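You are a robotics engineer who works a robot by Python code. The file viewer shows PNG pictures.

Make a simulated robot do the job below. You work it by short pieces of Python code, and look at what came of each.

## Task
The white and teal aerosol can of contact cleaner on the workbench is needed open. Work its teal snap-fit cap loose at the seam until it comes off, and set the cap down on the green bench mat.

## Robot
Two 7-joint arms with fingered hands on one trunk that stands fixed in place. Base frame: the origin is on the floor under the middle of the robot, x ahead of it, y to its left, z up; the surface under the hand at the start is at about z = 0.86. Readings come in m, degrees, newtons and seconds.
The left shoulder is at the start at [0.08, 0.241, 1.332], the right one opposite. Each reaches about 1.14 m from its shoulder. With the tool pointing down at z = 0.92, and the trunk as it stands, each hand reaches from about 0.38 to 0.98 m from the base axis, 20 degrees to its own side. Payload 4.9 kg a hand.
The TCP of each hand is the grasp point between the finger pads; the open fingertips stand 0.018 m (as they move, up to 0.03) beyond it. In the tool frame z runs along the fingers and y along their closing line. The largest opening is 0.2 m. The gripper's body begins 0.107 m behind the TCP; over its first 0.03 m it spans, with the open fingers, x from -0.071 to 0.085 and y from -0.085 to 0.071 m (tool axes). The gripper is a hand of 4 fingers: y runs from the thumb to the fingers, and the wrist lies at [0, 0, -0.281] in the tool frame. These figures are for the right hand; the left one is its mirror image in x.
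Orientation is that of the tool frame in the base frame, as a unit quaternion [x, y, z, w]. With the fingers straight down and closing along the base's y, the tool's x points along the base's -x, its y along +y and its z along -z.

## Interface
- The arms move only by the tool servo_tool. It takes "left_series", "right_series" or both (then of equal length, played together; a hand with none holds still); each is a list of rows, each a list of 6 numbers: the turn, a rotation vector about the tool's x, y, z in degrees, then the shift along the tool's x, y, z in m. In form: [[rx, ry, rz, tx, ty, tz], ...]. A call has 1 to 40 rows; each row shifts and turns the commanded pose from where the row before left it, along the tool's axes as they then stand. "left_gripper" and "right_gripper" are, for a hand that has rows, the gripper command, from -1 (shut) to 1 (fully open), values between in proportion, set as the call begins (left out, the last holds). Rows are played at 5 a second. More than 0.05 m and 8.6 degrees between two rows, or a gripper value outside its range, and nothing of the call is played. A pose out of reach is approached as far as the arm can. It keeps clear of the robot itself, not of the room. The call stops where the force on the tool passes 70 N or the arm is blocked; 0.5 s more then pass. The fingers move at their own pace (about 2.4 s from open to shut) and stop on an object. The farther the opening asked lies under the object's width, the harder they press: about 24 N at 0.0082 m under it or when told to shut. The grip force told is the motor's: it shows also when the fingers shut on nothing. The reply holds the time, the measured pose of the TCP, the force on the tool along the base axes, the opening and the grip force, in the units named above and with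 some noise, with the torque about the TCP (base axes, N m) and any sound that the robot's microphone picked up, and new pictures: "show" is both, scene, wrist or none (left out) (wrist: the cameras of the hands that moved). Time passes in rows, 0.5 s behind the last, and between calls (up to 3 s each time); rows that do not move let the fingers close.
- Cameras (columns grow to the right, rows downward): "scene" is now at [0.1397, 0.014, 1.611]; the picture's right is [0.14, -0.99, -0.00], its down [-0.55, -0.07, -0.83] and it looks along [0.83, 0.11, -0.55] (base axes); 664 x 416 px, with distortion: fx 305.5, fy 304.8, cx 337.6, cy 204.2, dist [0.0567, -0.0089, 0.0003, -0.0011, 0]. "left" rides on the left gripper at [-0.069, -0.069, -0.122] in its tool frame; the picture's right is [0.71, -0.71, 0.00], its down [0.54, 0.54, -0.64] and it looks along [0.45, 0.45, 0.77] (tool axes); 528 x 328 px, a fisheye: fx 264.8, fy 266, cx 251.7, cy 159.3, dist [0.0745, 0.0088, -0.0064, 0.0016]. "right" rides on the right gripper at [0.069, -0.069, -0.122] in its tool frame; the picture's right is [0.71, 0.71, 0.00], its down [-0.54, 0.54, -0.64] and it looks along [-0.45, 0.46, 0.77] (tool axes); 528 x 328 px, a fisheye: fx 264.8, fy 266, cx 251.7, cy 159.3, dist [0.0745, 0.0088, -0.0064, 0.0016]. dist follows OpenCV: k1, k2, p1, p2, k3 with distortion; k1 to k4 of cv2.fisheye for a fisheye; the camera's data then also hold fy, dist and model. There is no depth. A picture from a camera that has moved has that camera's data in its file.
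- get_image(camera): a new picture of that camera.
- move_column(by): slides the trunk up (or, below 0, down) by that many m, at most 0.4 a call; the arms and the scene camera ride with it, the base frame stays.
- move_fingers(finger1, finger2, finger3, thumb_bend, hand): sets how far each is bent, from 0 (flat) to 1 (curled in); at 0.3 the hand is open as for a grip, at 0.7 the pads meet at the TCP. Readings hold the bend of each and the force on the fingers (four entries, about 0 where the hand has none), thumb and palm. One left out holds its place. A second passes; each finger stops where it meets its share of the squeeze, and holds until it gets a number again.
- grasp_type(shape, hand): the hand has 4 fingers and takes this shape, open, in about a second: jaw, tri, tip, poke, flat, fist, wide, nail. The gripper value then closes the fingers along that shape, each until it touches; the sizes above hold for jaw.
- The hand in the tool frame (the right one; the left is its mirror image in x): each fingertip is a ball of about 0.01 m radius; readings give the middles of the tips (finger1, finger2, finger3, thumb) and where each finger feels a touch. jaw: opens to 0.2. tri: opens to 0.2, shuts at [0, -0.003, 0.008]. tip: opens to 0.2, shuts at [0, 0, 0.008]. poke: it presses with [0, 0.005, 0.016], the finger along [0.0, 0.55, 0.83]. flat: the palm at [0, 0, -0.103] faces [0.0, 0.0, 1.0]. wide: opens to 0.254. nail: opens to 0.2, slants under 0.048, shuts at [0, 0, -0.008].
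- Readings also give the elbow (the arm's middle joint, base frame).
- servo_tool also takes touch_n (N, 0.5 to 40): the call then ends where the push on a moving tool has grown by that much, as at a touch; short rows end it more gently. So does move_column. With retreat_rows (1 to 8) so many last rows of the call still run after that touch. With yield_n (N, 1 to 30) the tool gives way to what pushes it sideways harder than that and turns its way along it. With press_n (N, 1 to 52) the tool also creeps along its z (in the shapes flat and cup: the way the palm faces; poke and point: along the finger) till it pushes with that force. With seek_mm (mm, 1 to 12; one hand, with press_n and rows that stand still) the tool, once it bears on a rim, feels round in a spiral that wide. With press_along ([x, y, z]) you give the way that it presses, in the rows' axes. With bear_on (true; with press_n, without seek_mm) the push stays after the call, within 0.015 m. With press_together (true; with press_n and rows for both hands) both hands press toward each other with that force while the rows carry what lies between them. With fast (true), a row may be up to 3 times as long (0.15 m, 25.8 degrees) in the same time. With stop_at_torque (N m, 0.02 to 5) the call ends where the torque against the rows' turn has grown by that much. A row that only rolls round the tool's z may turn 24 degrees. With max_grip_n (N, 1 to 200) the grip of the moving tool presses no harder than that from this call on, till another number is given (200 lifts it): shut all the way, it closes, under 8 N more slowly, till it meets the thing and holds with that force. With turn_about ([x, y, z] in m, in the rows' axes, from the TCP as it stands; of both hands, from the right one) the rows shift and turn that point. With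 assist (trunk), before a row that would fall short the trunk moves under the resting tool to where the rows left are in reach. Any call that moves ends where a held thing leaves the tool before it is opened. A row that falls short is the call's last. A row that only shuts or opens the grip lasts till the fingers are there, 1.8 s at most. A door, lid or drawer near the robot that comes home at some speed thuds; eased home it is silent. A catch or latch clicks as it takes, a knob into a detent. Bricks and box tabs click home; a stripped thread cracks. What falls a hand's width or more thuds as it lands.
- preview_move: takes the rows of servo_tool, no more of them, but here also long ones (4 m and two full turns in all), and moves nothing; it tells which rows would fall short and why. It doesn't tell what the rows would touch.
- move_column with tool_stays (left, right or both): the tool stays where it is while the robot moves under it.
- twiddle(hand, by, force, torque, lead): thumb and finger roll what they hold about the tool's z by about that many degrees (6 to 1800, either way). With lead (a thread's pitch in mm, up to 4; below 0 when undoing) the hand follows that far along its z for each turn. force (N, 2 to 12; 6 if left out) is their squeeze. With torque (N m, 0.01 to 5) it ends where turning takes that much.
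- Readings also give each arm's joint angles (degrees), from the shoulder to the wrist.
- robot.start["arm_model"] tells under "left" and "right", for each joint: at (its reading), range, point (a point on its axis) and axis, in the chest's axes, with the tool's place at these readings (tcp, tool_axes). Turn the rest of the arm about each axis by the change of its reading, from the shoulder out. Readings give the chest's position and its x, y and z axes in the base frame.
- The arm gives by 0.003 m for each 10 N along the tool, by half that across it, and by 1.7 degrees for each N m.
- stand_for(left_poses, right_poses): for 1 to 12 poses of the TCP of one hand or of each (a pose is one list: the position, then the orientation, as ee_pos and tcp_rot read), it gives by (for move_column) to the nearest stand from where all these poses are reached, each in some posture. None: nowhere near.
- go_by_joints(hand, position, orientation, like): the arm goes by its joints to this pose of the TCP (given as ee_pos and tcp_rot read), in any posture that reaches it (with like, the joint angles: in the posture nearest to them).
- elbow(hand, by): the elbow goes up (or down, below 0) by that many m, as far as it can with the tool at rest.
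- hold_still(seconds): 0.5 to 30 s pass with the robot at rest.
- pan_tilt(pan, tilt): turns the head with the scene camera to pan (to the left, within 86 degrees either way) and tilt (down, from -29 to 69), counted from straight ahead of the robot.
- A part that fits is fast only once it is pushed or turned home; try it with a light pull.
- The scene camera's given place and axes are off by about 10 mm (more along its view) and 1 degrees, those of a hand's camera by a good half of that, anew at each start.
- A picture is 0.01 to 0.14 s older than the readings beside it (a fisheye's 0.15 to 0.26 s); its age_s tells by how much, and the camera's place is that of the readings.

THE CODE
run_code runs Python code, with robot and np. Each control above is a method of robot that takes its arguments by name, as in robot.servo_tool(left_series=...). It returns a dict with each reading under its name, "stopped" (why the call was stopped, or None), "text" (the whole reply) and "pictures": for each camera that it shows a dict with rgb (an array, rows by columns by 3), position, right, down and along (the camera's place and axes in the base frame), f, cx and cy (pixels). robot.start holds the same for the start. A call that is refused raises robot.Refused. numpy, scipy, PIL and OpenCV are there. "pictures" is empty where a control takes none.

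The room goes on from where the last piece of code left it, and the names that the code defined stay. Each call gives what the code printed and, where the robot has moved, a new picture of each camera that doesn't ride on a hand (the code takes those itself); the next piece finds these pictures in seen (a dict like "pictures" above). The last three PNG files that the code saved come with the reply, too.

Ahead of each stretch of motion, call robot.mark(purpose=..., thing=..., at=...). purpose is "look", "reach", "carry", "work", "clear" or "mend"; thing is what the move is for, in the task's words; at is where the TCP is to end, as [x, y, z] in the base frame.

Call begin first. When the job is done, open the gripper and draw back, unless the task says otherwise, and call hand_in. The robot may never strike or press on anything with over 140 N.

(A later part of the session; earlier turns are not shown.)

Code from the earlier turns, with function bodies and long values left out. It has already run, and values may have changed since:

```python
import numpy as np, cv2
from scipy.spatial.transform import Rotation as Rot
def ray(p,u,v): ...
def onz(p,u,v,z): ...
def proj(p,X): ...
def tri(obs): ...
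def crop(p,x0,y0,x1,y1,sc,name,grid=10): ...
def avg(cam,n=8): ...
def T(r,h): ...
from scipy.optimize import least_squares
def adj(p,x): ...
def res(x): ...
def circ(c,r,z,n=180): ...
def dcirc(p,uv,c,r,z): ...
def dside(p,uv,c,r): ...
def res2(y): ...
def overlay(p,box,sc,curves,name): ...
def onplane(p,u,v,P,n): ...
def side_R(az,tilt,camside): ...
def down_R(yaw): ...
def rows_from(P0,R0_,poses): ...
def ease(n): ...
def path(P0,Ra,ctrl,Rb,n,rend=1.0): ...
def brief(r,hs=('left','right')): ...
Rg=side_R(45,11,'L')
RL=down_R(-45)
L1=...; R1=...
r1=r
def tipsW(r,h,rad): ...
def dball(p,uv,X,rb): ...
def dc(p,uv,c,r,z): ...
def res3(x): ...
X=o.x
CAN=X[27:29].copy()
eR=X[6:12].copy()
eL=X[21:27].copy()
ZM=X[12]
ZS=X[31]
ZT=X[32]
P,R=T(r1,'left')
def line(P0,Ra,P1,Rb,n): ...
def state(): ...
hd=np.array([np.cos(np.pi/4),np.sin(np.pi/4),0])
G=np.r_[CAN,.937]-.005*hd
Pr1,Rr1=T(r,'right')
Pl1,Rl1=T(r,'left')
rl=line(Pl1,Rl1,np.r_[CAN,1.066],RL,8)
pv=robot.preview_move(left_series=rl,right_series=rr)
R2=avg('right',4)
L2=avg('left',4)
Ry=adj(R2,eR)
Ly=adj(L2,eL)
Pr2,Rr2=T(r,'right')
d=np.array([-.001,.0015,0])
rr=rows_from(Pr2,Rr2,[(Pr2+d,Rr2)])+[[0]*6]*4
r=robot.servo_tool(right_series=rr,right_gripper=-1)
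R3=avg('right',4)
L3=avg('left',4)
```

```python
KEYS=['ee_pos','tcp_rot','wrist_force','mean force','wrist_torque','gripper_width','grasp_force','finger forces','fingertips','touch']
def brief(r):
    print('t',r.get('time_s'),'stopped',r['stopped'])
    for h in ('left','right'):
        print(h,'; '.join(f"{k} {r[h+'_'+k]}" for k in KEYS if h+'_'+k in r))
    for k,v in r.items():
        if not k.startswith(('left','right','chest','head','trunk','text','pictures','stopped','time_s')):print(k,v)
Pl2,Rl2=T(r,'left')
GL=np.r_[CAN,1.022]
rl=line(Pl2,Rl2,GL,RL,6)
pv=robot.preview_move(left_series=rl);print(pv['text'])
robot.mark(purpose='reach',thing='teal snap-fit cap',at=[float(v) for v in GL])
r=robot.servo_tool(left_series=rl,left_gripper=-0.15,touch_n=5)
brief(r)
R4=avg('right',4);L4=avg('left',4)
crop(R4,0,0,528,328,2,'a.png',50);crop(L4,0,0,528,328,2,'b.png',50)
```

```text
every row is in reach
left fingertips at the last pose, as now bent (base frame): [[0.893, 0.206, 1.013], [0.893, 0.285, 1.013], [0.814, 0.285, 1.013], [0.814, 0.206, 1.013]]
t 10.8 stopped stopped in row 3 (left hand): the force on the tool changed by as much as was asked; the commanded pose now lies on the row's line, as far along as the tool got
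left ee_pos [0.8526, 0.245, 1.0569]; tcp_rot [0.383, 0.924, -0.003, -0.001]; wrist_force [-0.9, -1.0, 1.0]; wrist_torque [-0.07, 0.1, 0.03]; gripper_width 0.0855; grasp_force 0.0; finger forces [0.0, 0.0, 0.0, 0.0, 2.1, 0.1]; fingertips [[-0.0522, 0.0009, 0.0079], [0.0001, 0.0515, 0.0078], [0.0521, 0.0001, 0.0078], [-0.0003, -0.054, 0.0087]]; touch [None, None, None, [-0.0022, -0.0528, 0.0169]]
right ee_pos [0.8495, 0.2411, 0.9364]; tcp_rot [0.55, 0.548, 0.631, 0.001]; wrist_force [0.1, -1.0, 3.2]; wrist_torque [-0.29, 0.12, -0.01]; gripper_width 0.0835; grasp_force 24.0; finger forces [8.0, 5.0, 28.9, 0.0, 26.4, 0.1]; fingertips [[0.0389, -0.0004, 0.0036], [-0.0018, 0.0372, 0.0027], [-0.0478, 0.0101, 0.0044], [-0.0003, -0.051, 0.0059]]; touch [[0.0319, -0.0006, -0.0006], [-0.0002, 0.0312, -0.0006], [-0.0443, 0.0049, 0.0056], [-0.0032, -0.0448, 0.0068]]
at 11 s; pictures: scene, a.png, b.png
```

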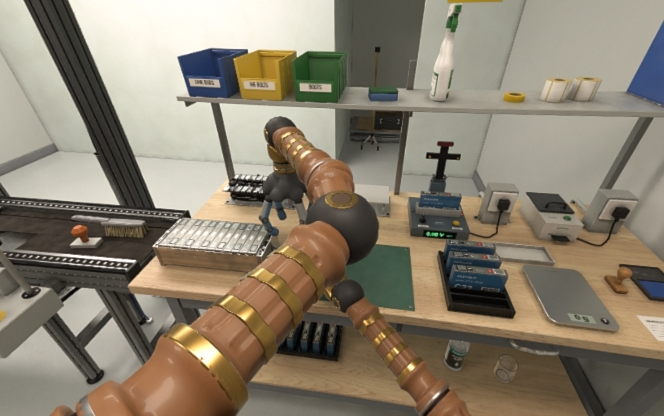

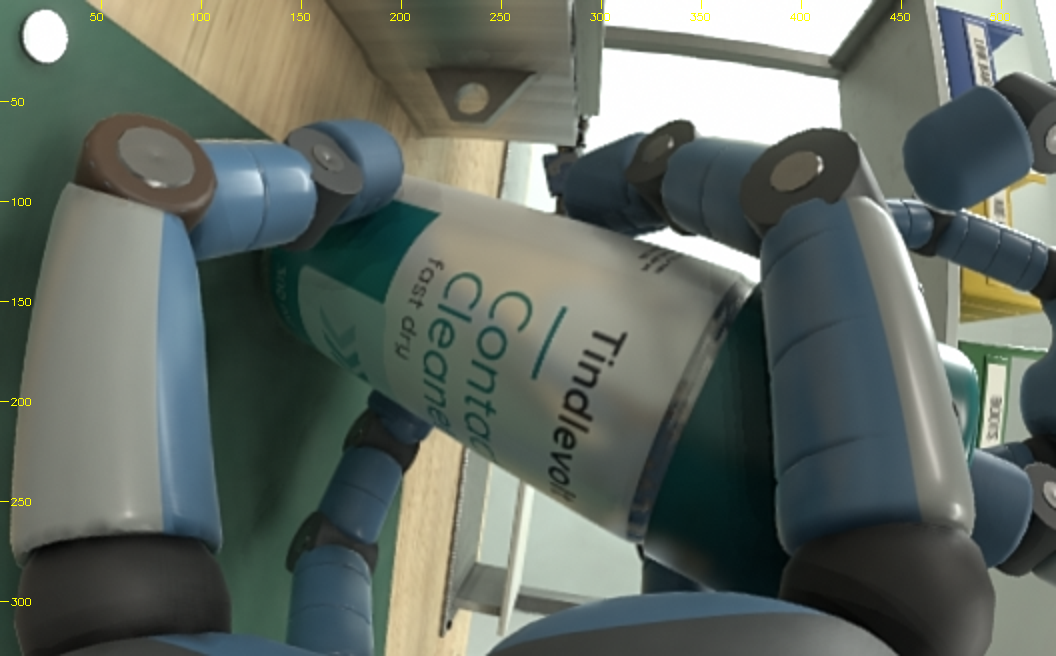

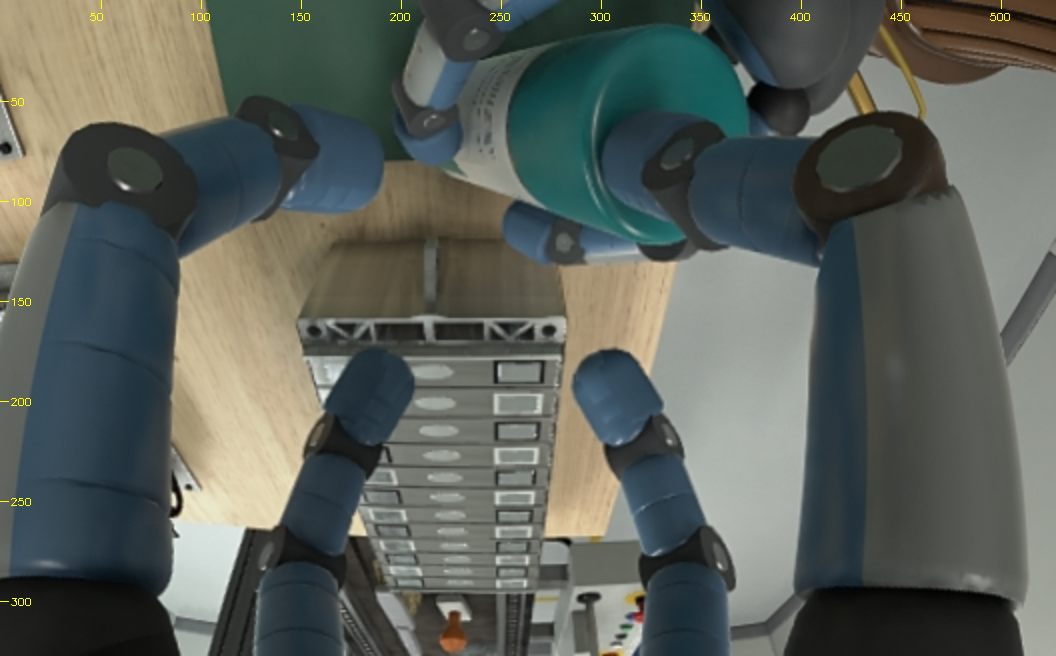

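```python
r4=r
print(r['text'])
R5=avg('right',6);L5=avg('left',6)
crop(R5,110,50,510,328,3,'a.png',20);crop(L5,180,0,420,160,5,'b.png',10)
for h in ('left','right'):
    P,R=T(r,h);print(h,np.round(P+R.apply(r[h+'_fingertips']),4))
    print([None if t is None else np.round(P+R.apply(t),4) for t in r[h+'_touch']])
```

```text
time_s: 10.8
left_ee_pos: [0.8526, 0.245, 1.0569]
left_tcp_rot: [0.383, 0.924, -0.003, -0.001]
left_wrist_force: [-0.9, -1.0, 1.0]
left_wrist_torque: [-0.07, 0.1, 0.03]
left_gripper_width: 0.0855
left_grasp_force: 0.0
left_shape: jaw
left_bend: [0.53, 0.53, 0.53, 0.53]
left_finger forces: [0.0, 0.0, 0.0, 0.0, 2.1, 0.1]
left_fingertips: [[-0.0522, 0.0009, 0.0079], [0.0001, 0.0515, 0.0078], [0.0521, 0.0001, 0.0078], [-0.0003, -0.054, 0.0087]]
left_touch: [-, -, -, [-0.0022, -0.0528, 0.0169]]
left_joint angles: [-31.1, 90.6, 90.0, 65.8, -90.2, -90.4, 10.3]
left_elbow: [0.4836, 0.0461, 1.3373]
right_ee_pos: [0.8495, 0.2411, 0.9364]
right_tcp_rot: [0.55, 0.548, 0.631, 0.001]
right_wrist_force: [0.1, -1.0, 3.2]
right_wrist_torque: [-0.29, 0.12, -0.01]
right_gripper_width: 0.0835
right_grasp_force: 24.0
right_shape: jaw
right_bend: [0.6, 0.6, 0.55, 0.52]
right_finger forces: [8.0, 5.0, 28.9, 0.0, 26.4, 0.1]
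right_fingertips: [[0.0389, -0.0004, 0.0036], [-0.0018, 0.0372, 0.0027], [-0.0478, 0.0101, 0.0044], [-0.0003, -0.051, 0.0059]]
right_touch: [[0.0319, -0.0006, -0.0006], [-0.0002, 0.0312, -0.0006], [-0.0443, 0.0049, 0.0056], [-0.0032, -0.0448, 0.0068]]
right_joint angles: [5.0, 32.6, -50.7, 77.6, 24.4, -20.4, 45.3]
right_elbow: [0.3449, -0.2316, 0.9724]
left joints allow a turn about the tool's z of: [180.0, -160.0]
trunk travel left (down, up): [-0.351, 0.489]
chest position: [0.0075, 0.0007, 1.3359]
chest axes: [[1.0, -0.0001, -0.005], [0.0001, 1.0, 0.0001], [0.005, -0.0001, 1.0]]
head pan, tilt: [7.8, 33.1]
stopped in row 3 (left hand): the force on the tool changed by as much as was asked; the commanded pose now lies on the row's line, as far along as the tool got
left [[0.8901 0.2087 1.049 ]
 [0.8889 0.2814 1.0488]
 [0.8158 0.2819 1.0491]
 [0.8146 0.2066 1.0485]]
[None, None, None, array([0.8167, 0.206 , 1.0403])]
right [[0.8364 0.2672 0.9623]
 [0.8744 0.227  0.9603]
 [0.8775 0.2112 0.9094]
 [0.8231 0.2654 0.8997]]
[array([0.8361, 0.2602, 0.9582]), array([0.8679, 0.2281, 0.958 ]), array([0.8739, 0.2163, 0.908 ]), array([0.8286, 0.2618, 0.9018])]
at 11 s; pictures: a.png, b.png
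```

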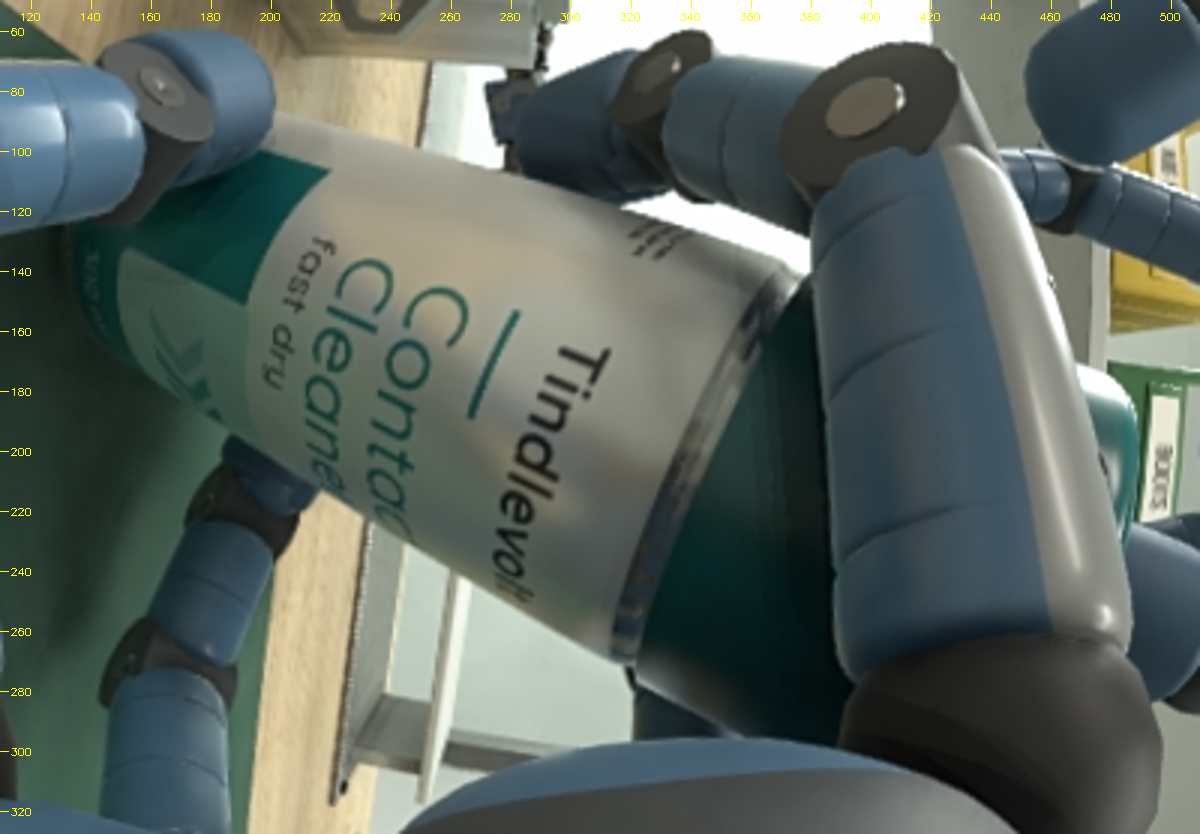

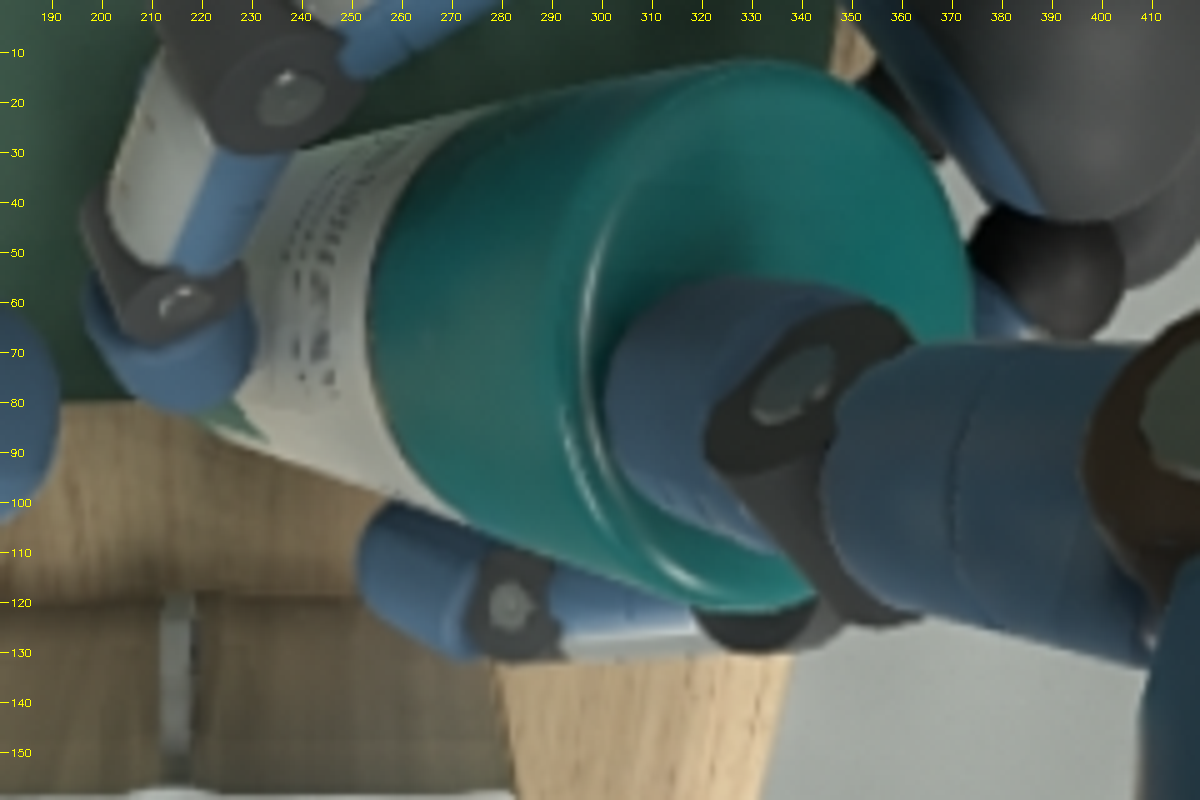

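```python
def axis(a,b): 
    v=np.array([a,b,1.]);return v/np.linalg.norm(v)
def circ3(B,ax,h,rad,n=90):
    e1=np.cross(ax,[0,1,0]);e1/=np.linalg.norm(e1);e2=np.cross(ax,e1);t=np.linspace(0,2*np.pi,n)[:,None]
    return B+ax*h+rad*(np.cos(t)*e1+np.sin(t)*e2)
def dsil(p,uv,B,ax,rad):
    d=ray(p,*uv);n=np.cross(d,ax);n/=np.linalg.norm(n);v=B+ax*.1-p['position']
    return (abs(n@v)-rad)*265/np.linalg.norm(v)
def dc3(p,uv,B,ax,h,rad):
    q=proj(p,circ3(B,ax,h,rad,721));dd=np.linalg.norm(q-uv,axis=1);i=dd[:-1].argmin()
    tg=q[(i+1)%720]-q[(i-1)%720];tg/=np.linalg.norm(tg);e=np.array(uv)-q[i];return tg[0]*e[1]-tg[1]*e[0]
HS=ZS-ZM;HT=ZT-ZM
def fitcan(sil,cir,x0):
    def f(y):
        B=y[:3];ax=axis(*y[3:5])
        return [dsil(p,uv,B,ax,rad) for p,uv,rad in sil]+[dc3(p,uv,B,ax,h,rad) for p,uv,h,rad in cir]
    o=least_squares(f,x0,x_scale=[.01,.01,.01,.1,.1]);B=o.x[:3];ax=axis(*o.x[3:5])
    print('base',B.round(4),'axis',ax.round(3),'lean',np.degrees(np.arccos(ax[2])).round(1),'az',np.degrees(np.arctan2(ax[1],ax[0])).round(1),np.round(o.fun,1))
    return B,ax
Ry=adj(R5,eR);Ly=adj(L5,eL)
B,ax=fitcan([(Ry,(205,87.5),.0315),(Ry,(275,105),.0315),(Ry,(365,135),.0315),(Ry,(165,179),.0315),(Ry,(230,221),.0315),(Ry,(305,265),.0315),(Ly,(245,28),.0315),(Ly,(310,13.5),.032),(Ly,(235,91),.0315),(Ly,(295,112.5),.032)],
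 [(Ry,(343,210),HS,.032),(Ry,(325,255),HS,.032),(Ry,(365,168),HS,.032),(Ly,(253.5,65),HS,.032),(Ly,(373.5,55),HT-.001,.031),(Ly,(355,20),HT-.001,.031)],[.86,.25,.87,-.3,-.3])
cv=[circ3(B,ax,h,.032) for h in (0,HS,HT)]
overlay(Ry,(110,50,510,328),3,cv,'a.png');overlay(Ly,(180,0,420,160),5,cv,'b.png')
print('lowest',cv[0][:,2].min(),'seam',B+ax*HS,'top',B+ax*HT)
P,R=T(r,'right')
for t in P+R.apply(r['right_fingertips']):
    v=t-B;h=v@ax;rad=v-h*ax;n=np.cross([-.7071,.7071,0],ax)
    print(round(h,4),round(np.linalg.norm(rad),4),'lat',round(rad@[-.7071,.7071,0],4),'along',round(rad@n,4))
print('in tool: base',R.inv().apply(B-P),'top',R.inv().apply(B+ax*HT-P),'ax',R.inv().apply(ax))
```

```text
base [0.8604 0.2525 0.8727] axis [-0.322 -0.285  0.903] lean 25.5 az -138.5 [-3.3  0.9  1.4 -1.  -0.6 -0.8  4.  -0.2  5.1  1.  -3.9 -4.3 -5.2  0.1
  4.   3. ]
lowest 0.858931442095515 seam [0.81854324 0.2154511  0.99006684] top [0.80421428 0.2027588  1.03024355]
0.0845 0.0411 lat 0.0252 along 0.0325
0.0819 0.0427 lat -0.0301 along 0.0303
0.0394 0.0423 lat -0.0423 along 0.0003
0.0327 0.0349 lat 0.0346 along -0.004
in tool: base [-0.04152481 -0.04210736  0.02848613] top [ 0.0597473   0.05306097 -0.077086  ] ax [ 0.58027709  0.54530315 -0.60491568]
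at 11 s; pictures: a.png, b.png
```

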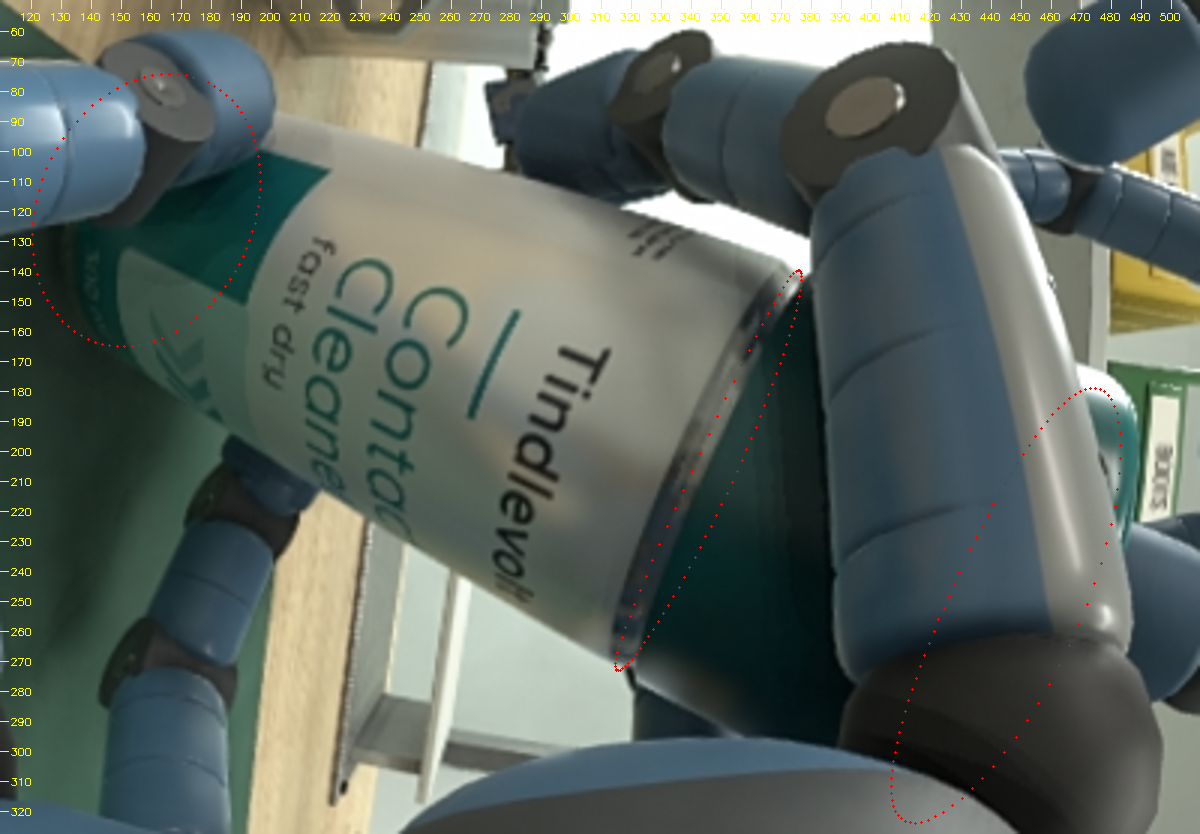

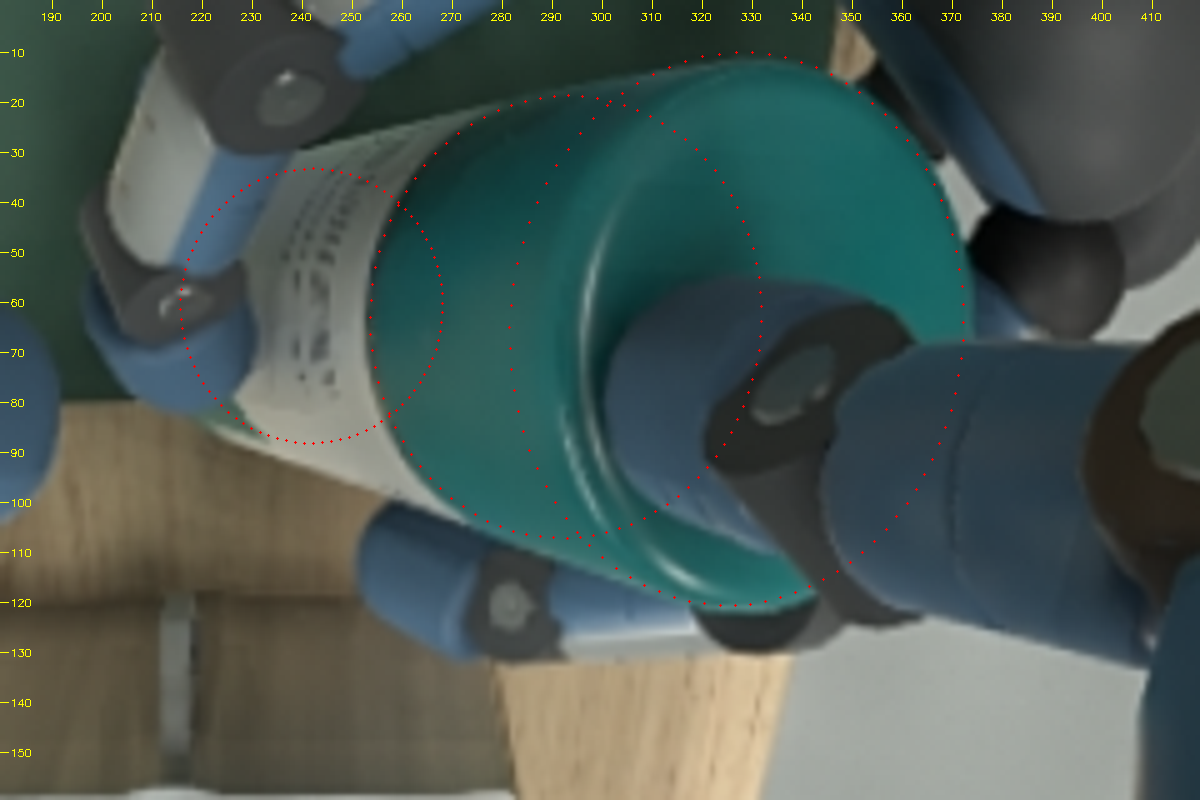

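```python
def dnear(p,uv,B,ax,h,rad):
    # distance of a pixel's ray/cylinder hit from height h
    d=ray(p,*uv);o=p['position']-B;dp=d-ax*(d@ax);op=o-ax*(o@ax)
    a=dp@dp;b=dp@op;c=op@op-rad**2;t=(-b-np.sqrt(max(b*b-a*c,0)))/a
    return ((o+t*d)@ax-h)*265/t*np.sqrt(a)
def fitcan2(sil,near,cir,x0,mat=False):
    def f(y):
        B=y[:3];ax=axis(*y[3:5])
        o=[dsil(p,uv,B,ax,rad) for p,uv,rad in sil]+[dnear(p,uv,B,ax,h,rad) for p,uv,h,rad in near]+[dc3(p,uv,B,ax,h,rad) for p,uv,h,rad in cir]
        if mat:o.append((B[2]-.031*np.hypot(*ax[:2])-ZM)/.001)
        return o
    o=least_squares(f,x0,x_scale=[.01,.01,.01,.1,.1]);B=o.x[:3];ax=axis(*o.x[3:5])
    print('base',B.round(4),'axis',ax.round(3),'lean',np.degrees(np.arccos(ax[2])).round(1),'az',np.degrees(np.arctan2(ax[1],ax[0])).round(1),np.round(o.fun,1))
    return B,ax
sil=[(Ry,(205,87.5),.0315),(Ry,(275,105),.0315),(Ry,(365,135),.0315),(Ry,(165,179),.0315),(Ry,(230,221),.0315),(Ry,(305,265),.0315),(Ly,(245,28),.0315),(Ly,(310,13.5),.032),(Ly,(235,91),.0315),(Ly,(295,112.5),.032)]
near=[(Ry,(343,210),HS,.032),(Ry,(325,255),HS,.032),(Ry,(365,168),HS,.032),(Ly,(253.5,65),HS,.032),(Ry,(133,138),0.001,.0315)]
cir=[(Ly,(373.5,55),HT-.001,.031),(Ly,(355,20),HT-.001,.031)]
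for m in (False,True):
    B,ax=fitcan2(sil,near,cir,[.865,.255,.878,-.36,-.36],m)
    print('lowest',B[2]-.031*np.hypot(*ax[:2]))
cv=[circ3(B,ax,h,.032) for h in (0,HS,HT)]
overlay(Ry,(110,50,510,328),3,cv,'a.png');overlay(Ly,(180,0,420,160),5,cv,'b.png')
for t in P+R.apply(r['right_fingertips']):
    v=t-B;h=v@ax;rad=v-h*ax;n=np.cross([-.7071,.7071,0],ax)
    print(round(h,4),round(np.linalg.norm(rad),4),'lat',round(rad@[-.7071,.7071,0],4),'along',round(rad@n,4))
print('in tool: base',R.inv().apply(B-P),'top',R.inv().apply(B+ax*HT-P),'ax',R.inv().apply(ax))
```

```text
base [0.8663 0.2506 0.8779] axis [-0.371 -0.275  0.887] lean 27.5 az -143.4 [ 0.1  2.6  1.4  2.   1.3  0.4  2.2  0.7  2.4  0.7 -0.8 -0.5  1.1 -1.6
  0.5  0.6  0.6]
lowest 0.8635743033754105
base [0.8662 0.2507 0.8778] axis [-0.37  -0.276  0.887] lean 27.5 az -143.3 [ 0.1  2.6  1.4  1.9  1.3  0.4  2.2  0.7  2.4  0.7 -0.8 -0.4  1.1 -1.6
  0.6  0.7  0.6  0.9]
lowest 0.8635158379752219
0.0815 0.0409 lat 0.0274 along 0.0302
0.0767 0.0394 lat -0.0277 along 0.028
0.0347 0.0384 lat -0.0382 along -0.0032
0.0313 0.0397 lat 0.0388 along -0.0079
in tool: base [-0.04140493 -0.0343029   0.03019433] top [ 0.06231423  0.05325129 -0.07951039] ax [ 0.59429841  0.50167503 -0.62859491]
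at 11 s; pictures: a.png, b.png
```

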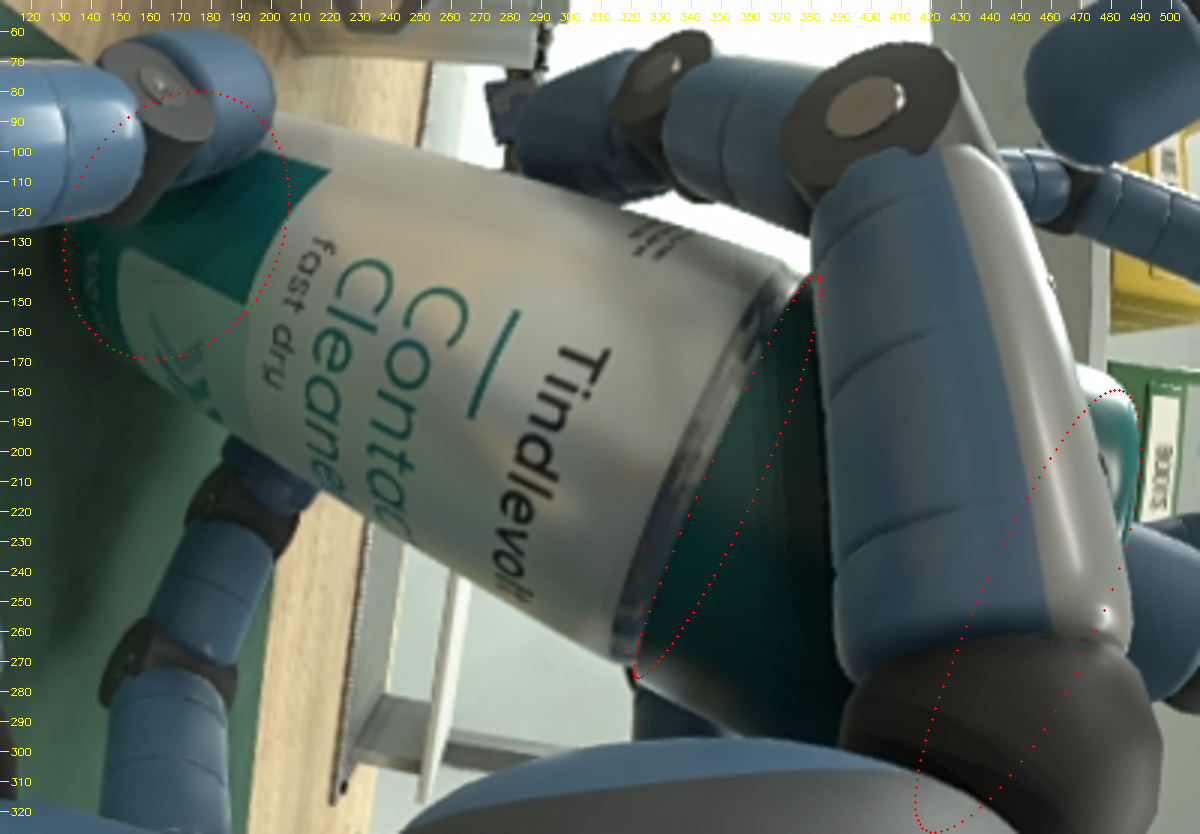

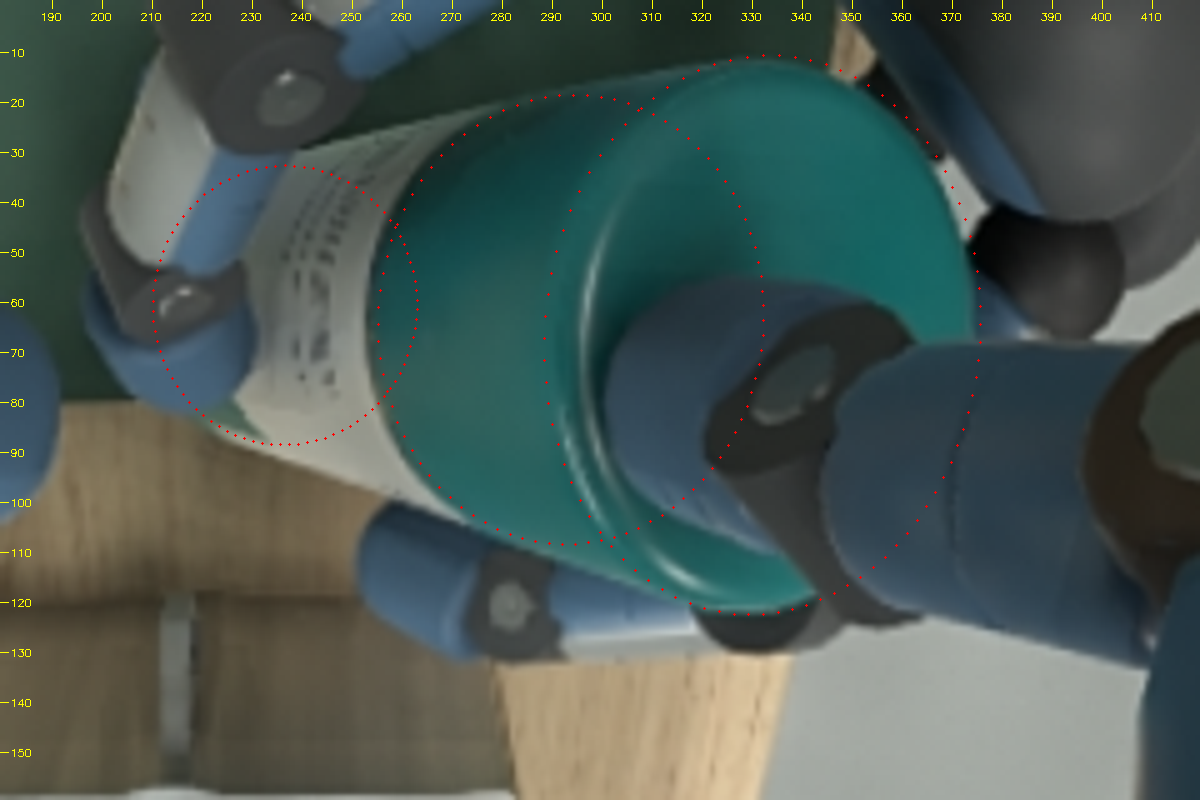

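```python
Pr4,Rr4=T(r,'right');Pl4,Rl4=T(r,'left')
Bt=Rr4.inv().apply(B-Pr4);axt=Rr4.inv().apply(ax)
w=np.cross(ax,[0,0,1]);ang=np.arcsin(np.linalg.norm(w));w/=np.linalg.norm(w)
Bend=np.array([.852,.243])
pr=[(Pr4,Rr4)]*2
for t in ease(10):
    Rk=Rot.from_rotvec(w*ang*t)*Rr4
    Bk=np.r_[B[:2]*(1-t)+Bend*t,B[2]+.031*(np.sin(ang*(1-t))-np.sin(ang))+.003*min(1,4*t)]
    pr.append((Bk-Rk.apply(Bt),Rk))
upL=np.array([.856,.247,1.118])
pl=path(Pl4,Rl4,[upL],RL,6);pl+=[pl[-1]]*6
rr=rows_from(Pr4,Rr4,pr);rl=rows_from(Pl4,Rl4,pl)
print(pr[-1][0],pr[-1][1].apply([0,0,1]))
pv=robot.preview_move(left_series=rl,right_series=rr);print(pv['text'])
if 'every row is in reach' in pv['text']:
    robot.mark(purpose='mend',thing='aerosol can, to stand it upright again',at=[float(v) for v in pr[-1][0]])
    r=robot.servo_tool(left_series=rl,right_series=rr);brief(r)
    R6=avg('right',6);L6=avg('left',6)
    crop(R6,0,0,528,328,2,'a.png',20);crop(L6,160,0,360,180,5,'b.png',10)
```

```text
[0.85868125 0.25087319 0.92731163] [ 0.53111433  0.56814259 -0.62859491]
every row is in reach
left fingertips at the last pose, as now bent (base frame): [[0.894, 0.21, 1.111], [0.894, 0.284, 1.111], [0.82, 0.284, 1.111], [0.819, 0.209, 1.11]]
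right fingertips at the last pose, as now bent (base frame): [[0.856, 0.284, 0.947], [0.892, 0.245, 0.943], [0.877, 0.215, 0.9], [0.82, 0.267, 0.898]]
t 13.4 stopped None
left ee_pos [0.8552, 0.2468, 1.1183]; tcp_rot [0.383, 0.924, 0.001, 0.003]; wrist_force [-0.7, -0.4, -0.4]; wrist_torque [-0.02, 0.0, -0.01]; gripper_width 0.0857; grasp_force 0.2; finger forces [0.0, 0.1, 0.0, 0.0, 0.1, 0.1]; fingertips [[-0.0522, 0.0009, 0.0079], [0.0001, 0.0515, 0.0078], [0.0521, 0.0001, 0.0078], [0.0, -0.0528, 0.0075]]
right ee_pos [0.8602, 0.2534, 0.9278]; tcp_rot [0.654, 0.619, 0.434, -0.025]; wrist_force [2.3, 1.4, -0.2]; wrist_torque [-0.04, -0.02, 0.02]; gripper_width 0.0842; grasp_force 24.0; finger forces [2.3, 0.8, 28.1, 0.1, 26.6, 0.1]; fingertips [[0.0365, -0.0007, 0.004], [-0.0033, 0.0357, 0.0031], [-0.0492, 0.0078, 0.0059], [-0.0007, -0.0514, 0.0064]]; touch [[0.031, -0.0004, -0.0014], [-0.0027, 0.0288, -0.0008], [-0.0454, 0.0051, 0.0068], [-0.0031, -0.046, 0.0069]]
at 13 s; pictures: scene, a.png, b.png
```

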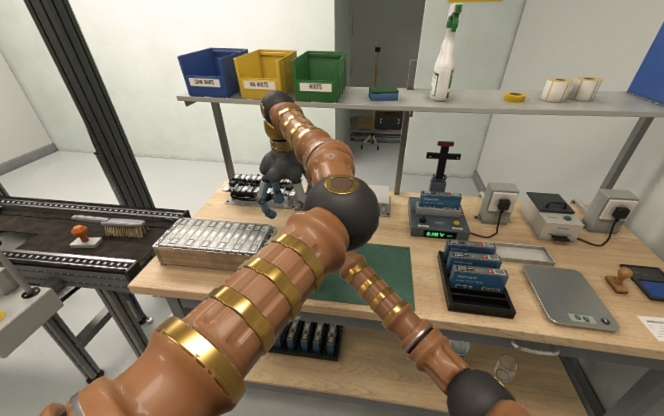

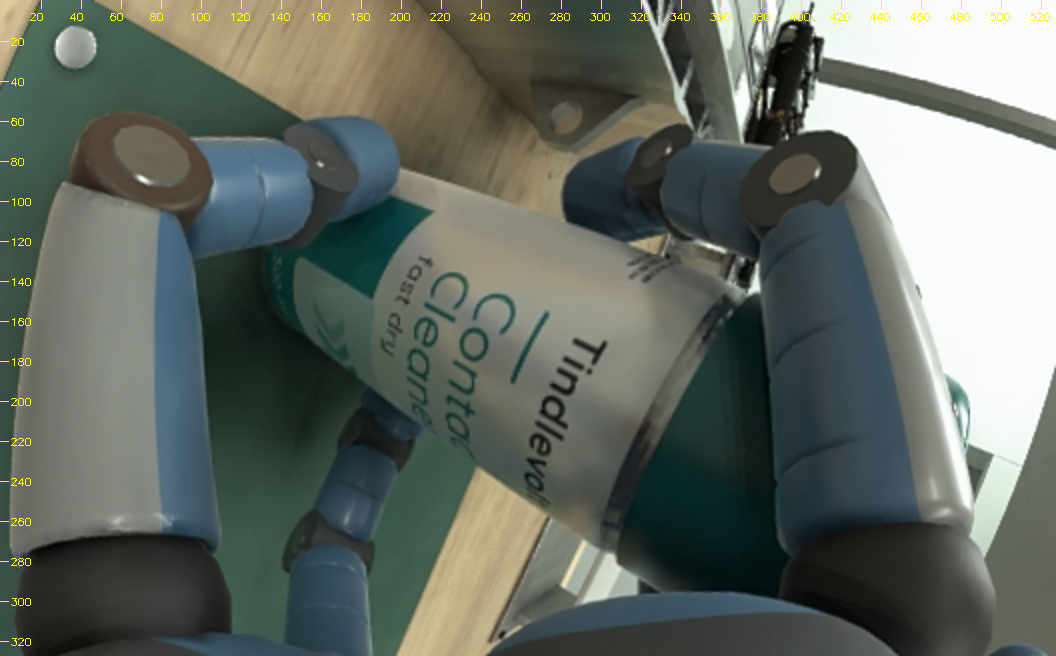

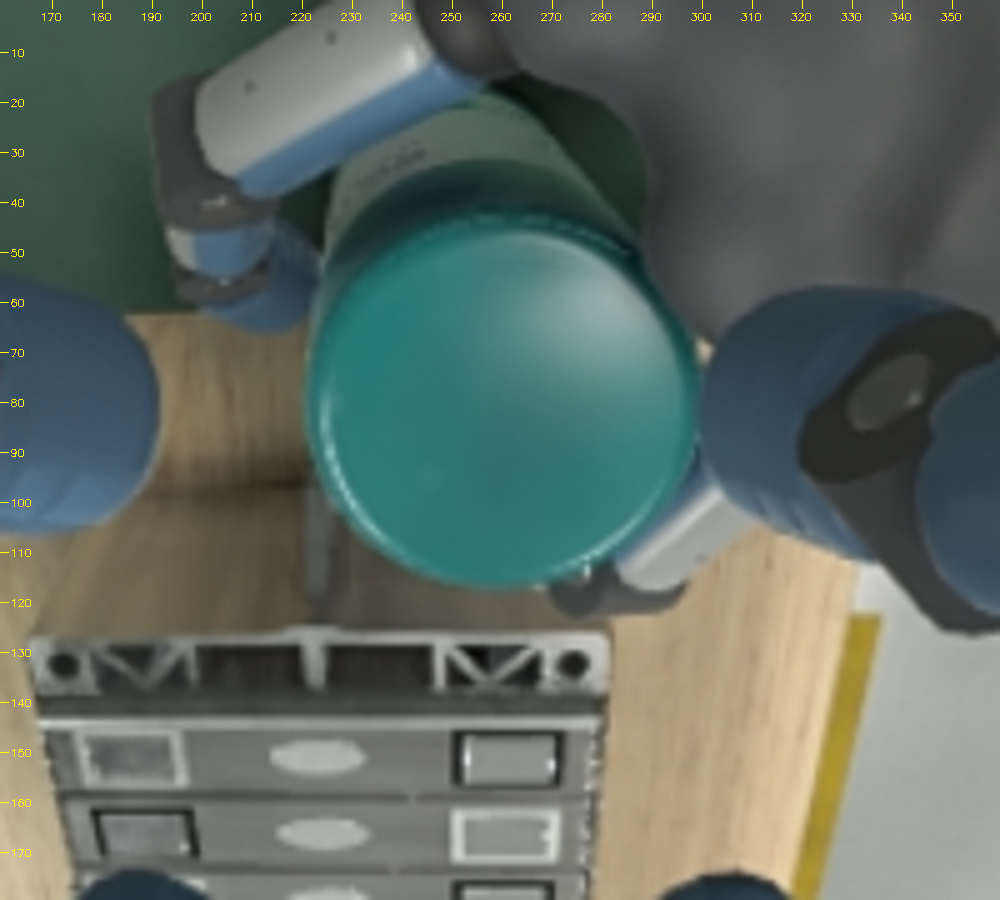

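```python
r6=r
R6=avg('right',6);L6=avg('left',6)
Ry=adj(R6,eR);Ly=adj(L6,eL)
crop(R6,110,50,510,328,3,'c.png',20)
sil=[(Ry,(205,84.5),.0305),(Ry,(275,105),.0305),(Ry,(355,138.5),.0305),(Ry,(160,177),.0305),(Ry,(225,222),.0305),(Ry,(300,270),.0305),(Ly,(225,45),.0305),(Ly,(276,33),.0305)]
near=[(Ry,(337,213),HS,.031),(Ry,(316,258),HS,.031),(Ry,(360,172),HS,.031),(Ly,(255,31.5),HS,.031),(Ry,(131,138),0.001,.0305)]
cir=[(Ly,(260,117),HT-.001,.031),(Ly,(221,80),HT-.002,.0315),(Ly,(299,80),HT-.002,.0315)]
B,ax=fitcan2(sil,near,cir,[.855,.245,.865,-.05,-.05])
print('lowest',B[2]-.031*np.hypot(*ax[:2]))
cv=[circ3(B,ax,h,.031) for h in (0,HS,HT)]
overlay(Ry,(110,50,510,328),3,cv,'a.png');overlay(Ly,(160,0,360,180),5,cv,'b.png')
P,R=T(r,'right')
for t in P+R.apply(r['right_fingertips']):
    v=t-B;h=v@ax;rad=v-h*ax;n=np.cross([-.7071,.7071,0],ax)
    print(round(h,4),round(np.linalg.norm(rad),4),'lat',round(rad@[-.7071,.7071,0],4),'along',round(rad@n,4))
print('in tool: base',R.inv().apply(B-P),'top',R.inv().apply(B+ax*HT-P),'ax',R.inv().apply(ax))
print('fixture',[onplane(Ly,*uv,np.array([0,.335,0]),np.array([0,1,0])).round(3) for uv in [(166,126),(281,126),(190,97.5)]], onz(Ly,190,97.5,.86))
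```

```text
base [0.85   0.2466 0.8658] axis [-0.023 -0.046  0.999] lean 2.9 az -117.3 [ 1.7  4.1  0.1  4.8  1.3 -1.1  4.5 -0.8 -0.1 -0.4  0.4 -2.1  1.6 -0.8
 -1.  -0. ]
lowest 0.864252496926289
0.079 0.0425 lat 0.0234 along 0.0354
0.0751 0.0438 lat -0.0302 along 0.0317
0.0335 0.0401 lat -0.04 along -0.0009
0.0313 0.0366 lat 0.0364 along -0.0035
in tool: base [-0.04097215 -0.0382002   0.02918272] top [ 0.05770748  0.04819516 -0.08595501] ax [ 0.56542249  0.4950351  -0.65972544]
fixture [array([0.965, 0.335, 0.95 ]), array([0.816, 0.335, 0.95 ]), array([0.949, 0.335, 0.868])] [0.95135079 0.3388888  0.86      ]
at 13 s; pictures: c.png, a.png, b.png
```

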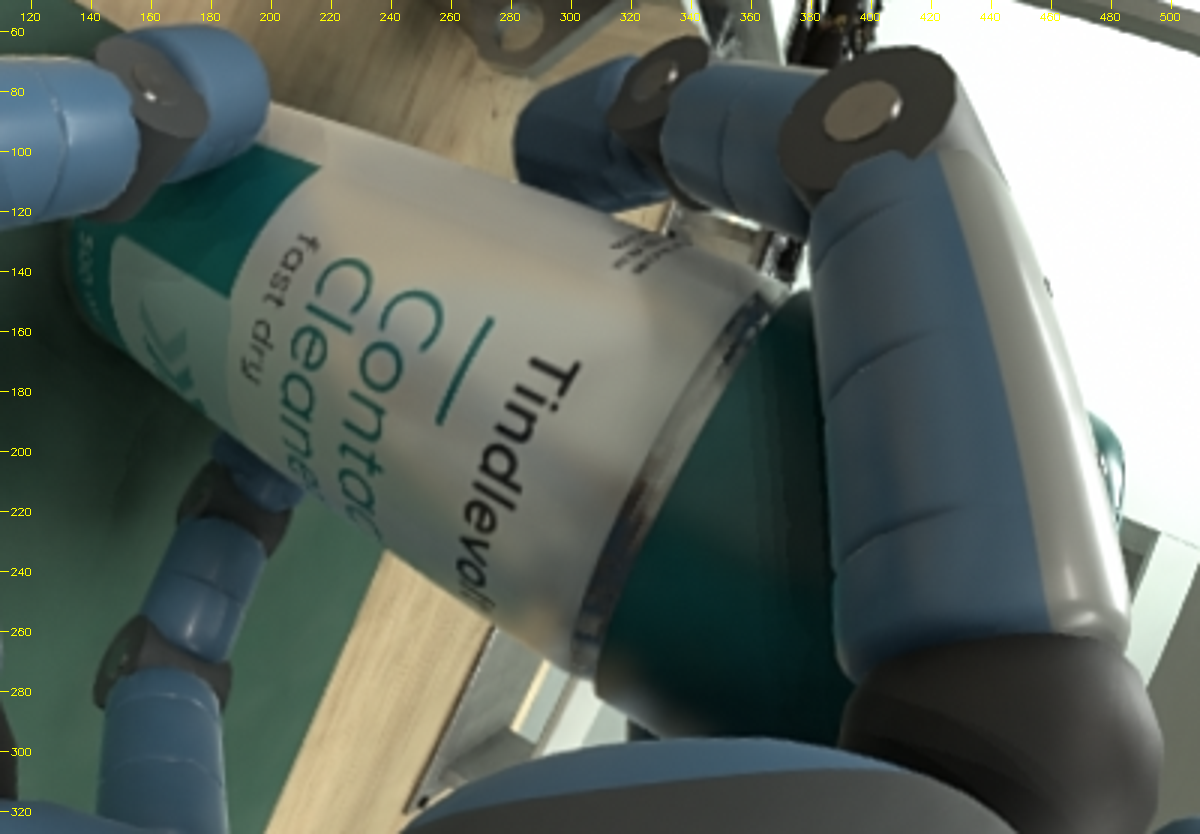

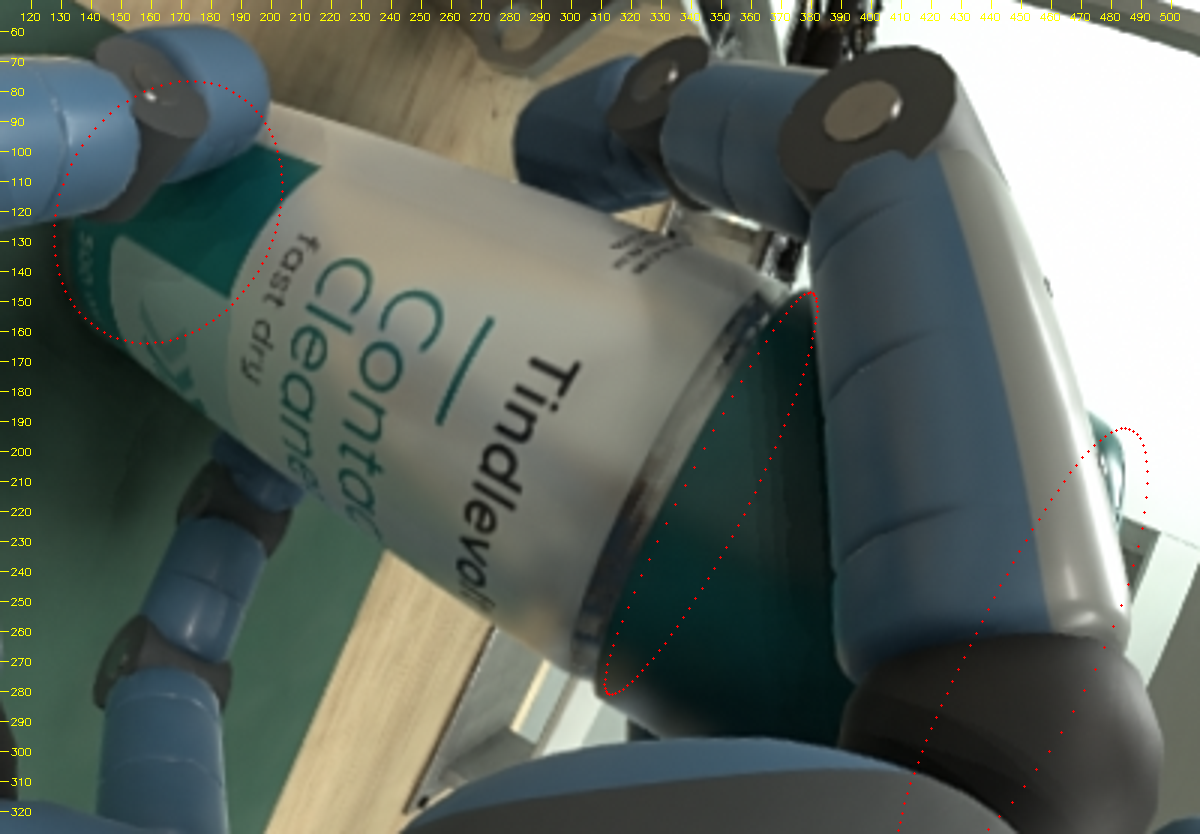

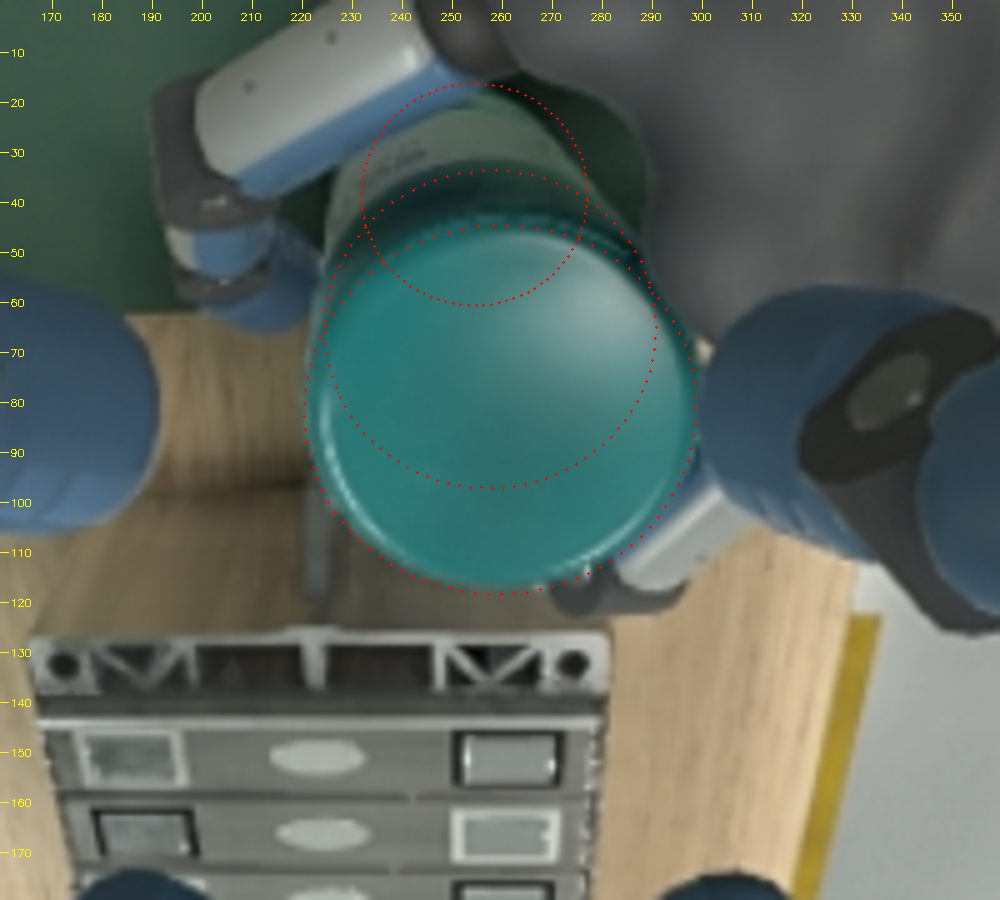

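```python
Pr6,Rr6=T(r,'right')
robot.mark(purpose='mend',thing='aerosol can, let it stand and grip it anew',at=[float(v) for v in Pr6])
r=robot.servo_tool(right_series=[[0]*6]*2,right_gripper=0.2);brief(r)
R7=avg('right',6);L7=avg('left',6)
crop(R7,110,50,510,328,3,'a.png',20);crop(L7,160,0,360,180,5,'b.png',10)
```

```text
t 15.1 stopped None
left ee_pos [0.8552, 0.2466, 1.1183]; tcp_rot [0.383, 0.924, 0.001, 0.003]; wrist_force [0.1, 0.5, -0.5]; mean force [0.12, 0.0, 0.02]; wrist_torque [0.03, -0.02, 0.0]; gripper_width 0.0857; grasp_force 0.1; finger forces [0.1, 0.1, 0.0, 0.0, 0.0, 0.1]; fingertips [[-0.0522, 0.0009, 0.0079], [0.0001, 0.0515, 0.0078], [0.0521, 0.0001, 0.0078], [0.0, -0.0528, 0.0075]]
right ee_pos [0.8598, 0.2533, 0.9283]; tcp_rot [0.654, 0.619, 0.433, -0.026]; wrist_force [0.1, 0.4, 0.4]; mean force [0.29, 0.54, 0.15]; wrist_torque [-0.01, 0.0, 0.01]; gripper_width 0.1202; grasp_force 0.0; finger forces [0.0, 0.0, 0.0, 0.0, 0.0, 0.0]; fingertips [[0.0698, -0.0002, 0.0074], [-0.0001, 0.0694, 0.0084], [-0.0702, -0.0001, 0.008], [0.0, -0.07, 0.0077]]
at 15 s; pictures: scene, a.png, b.png
```

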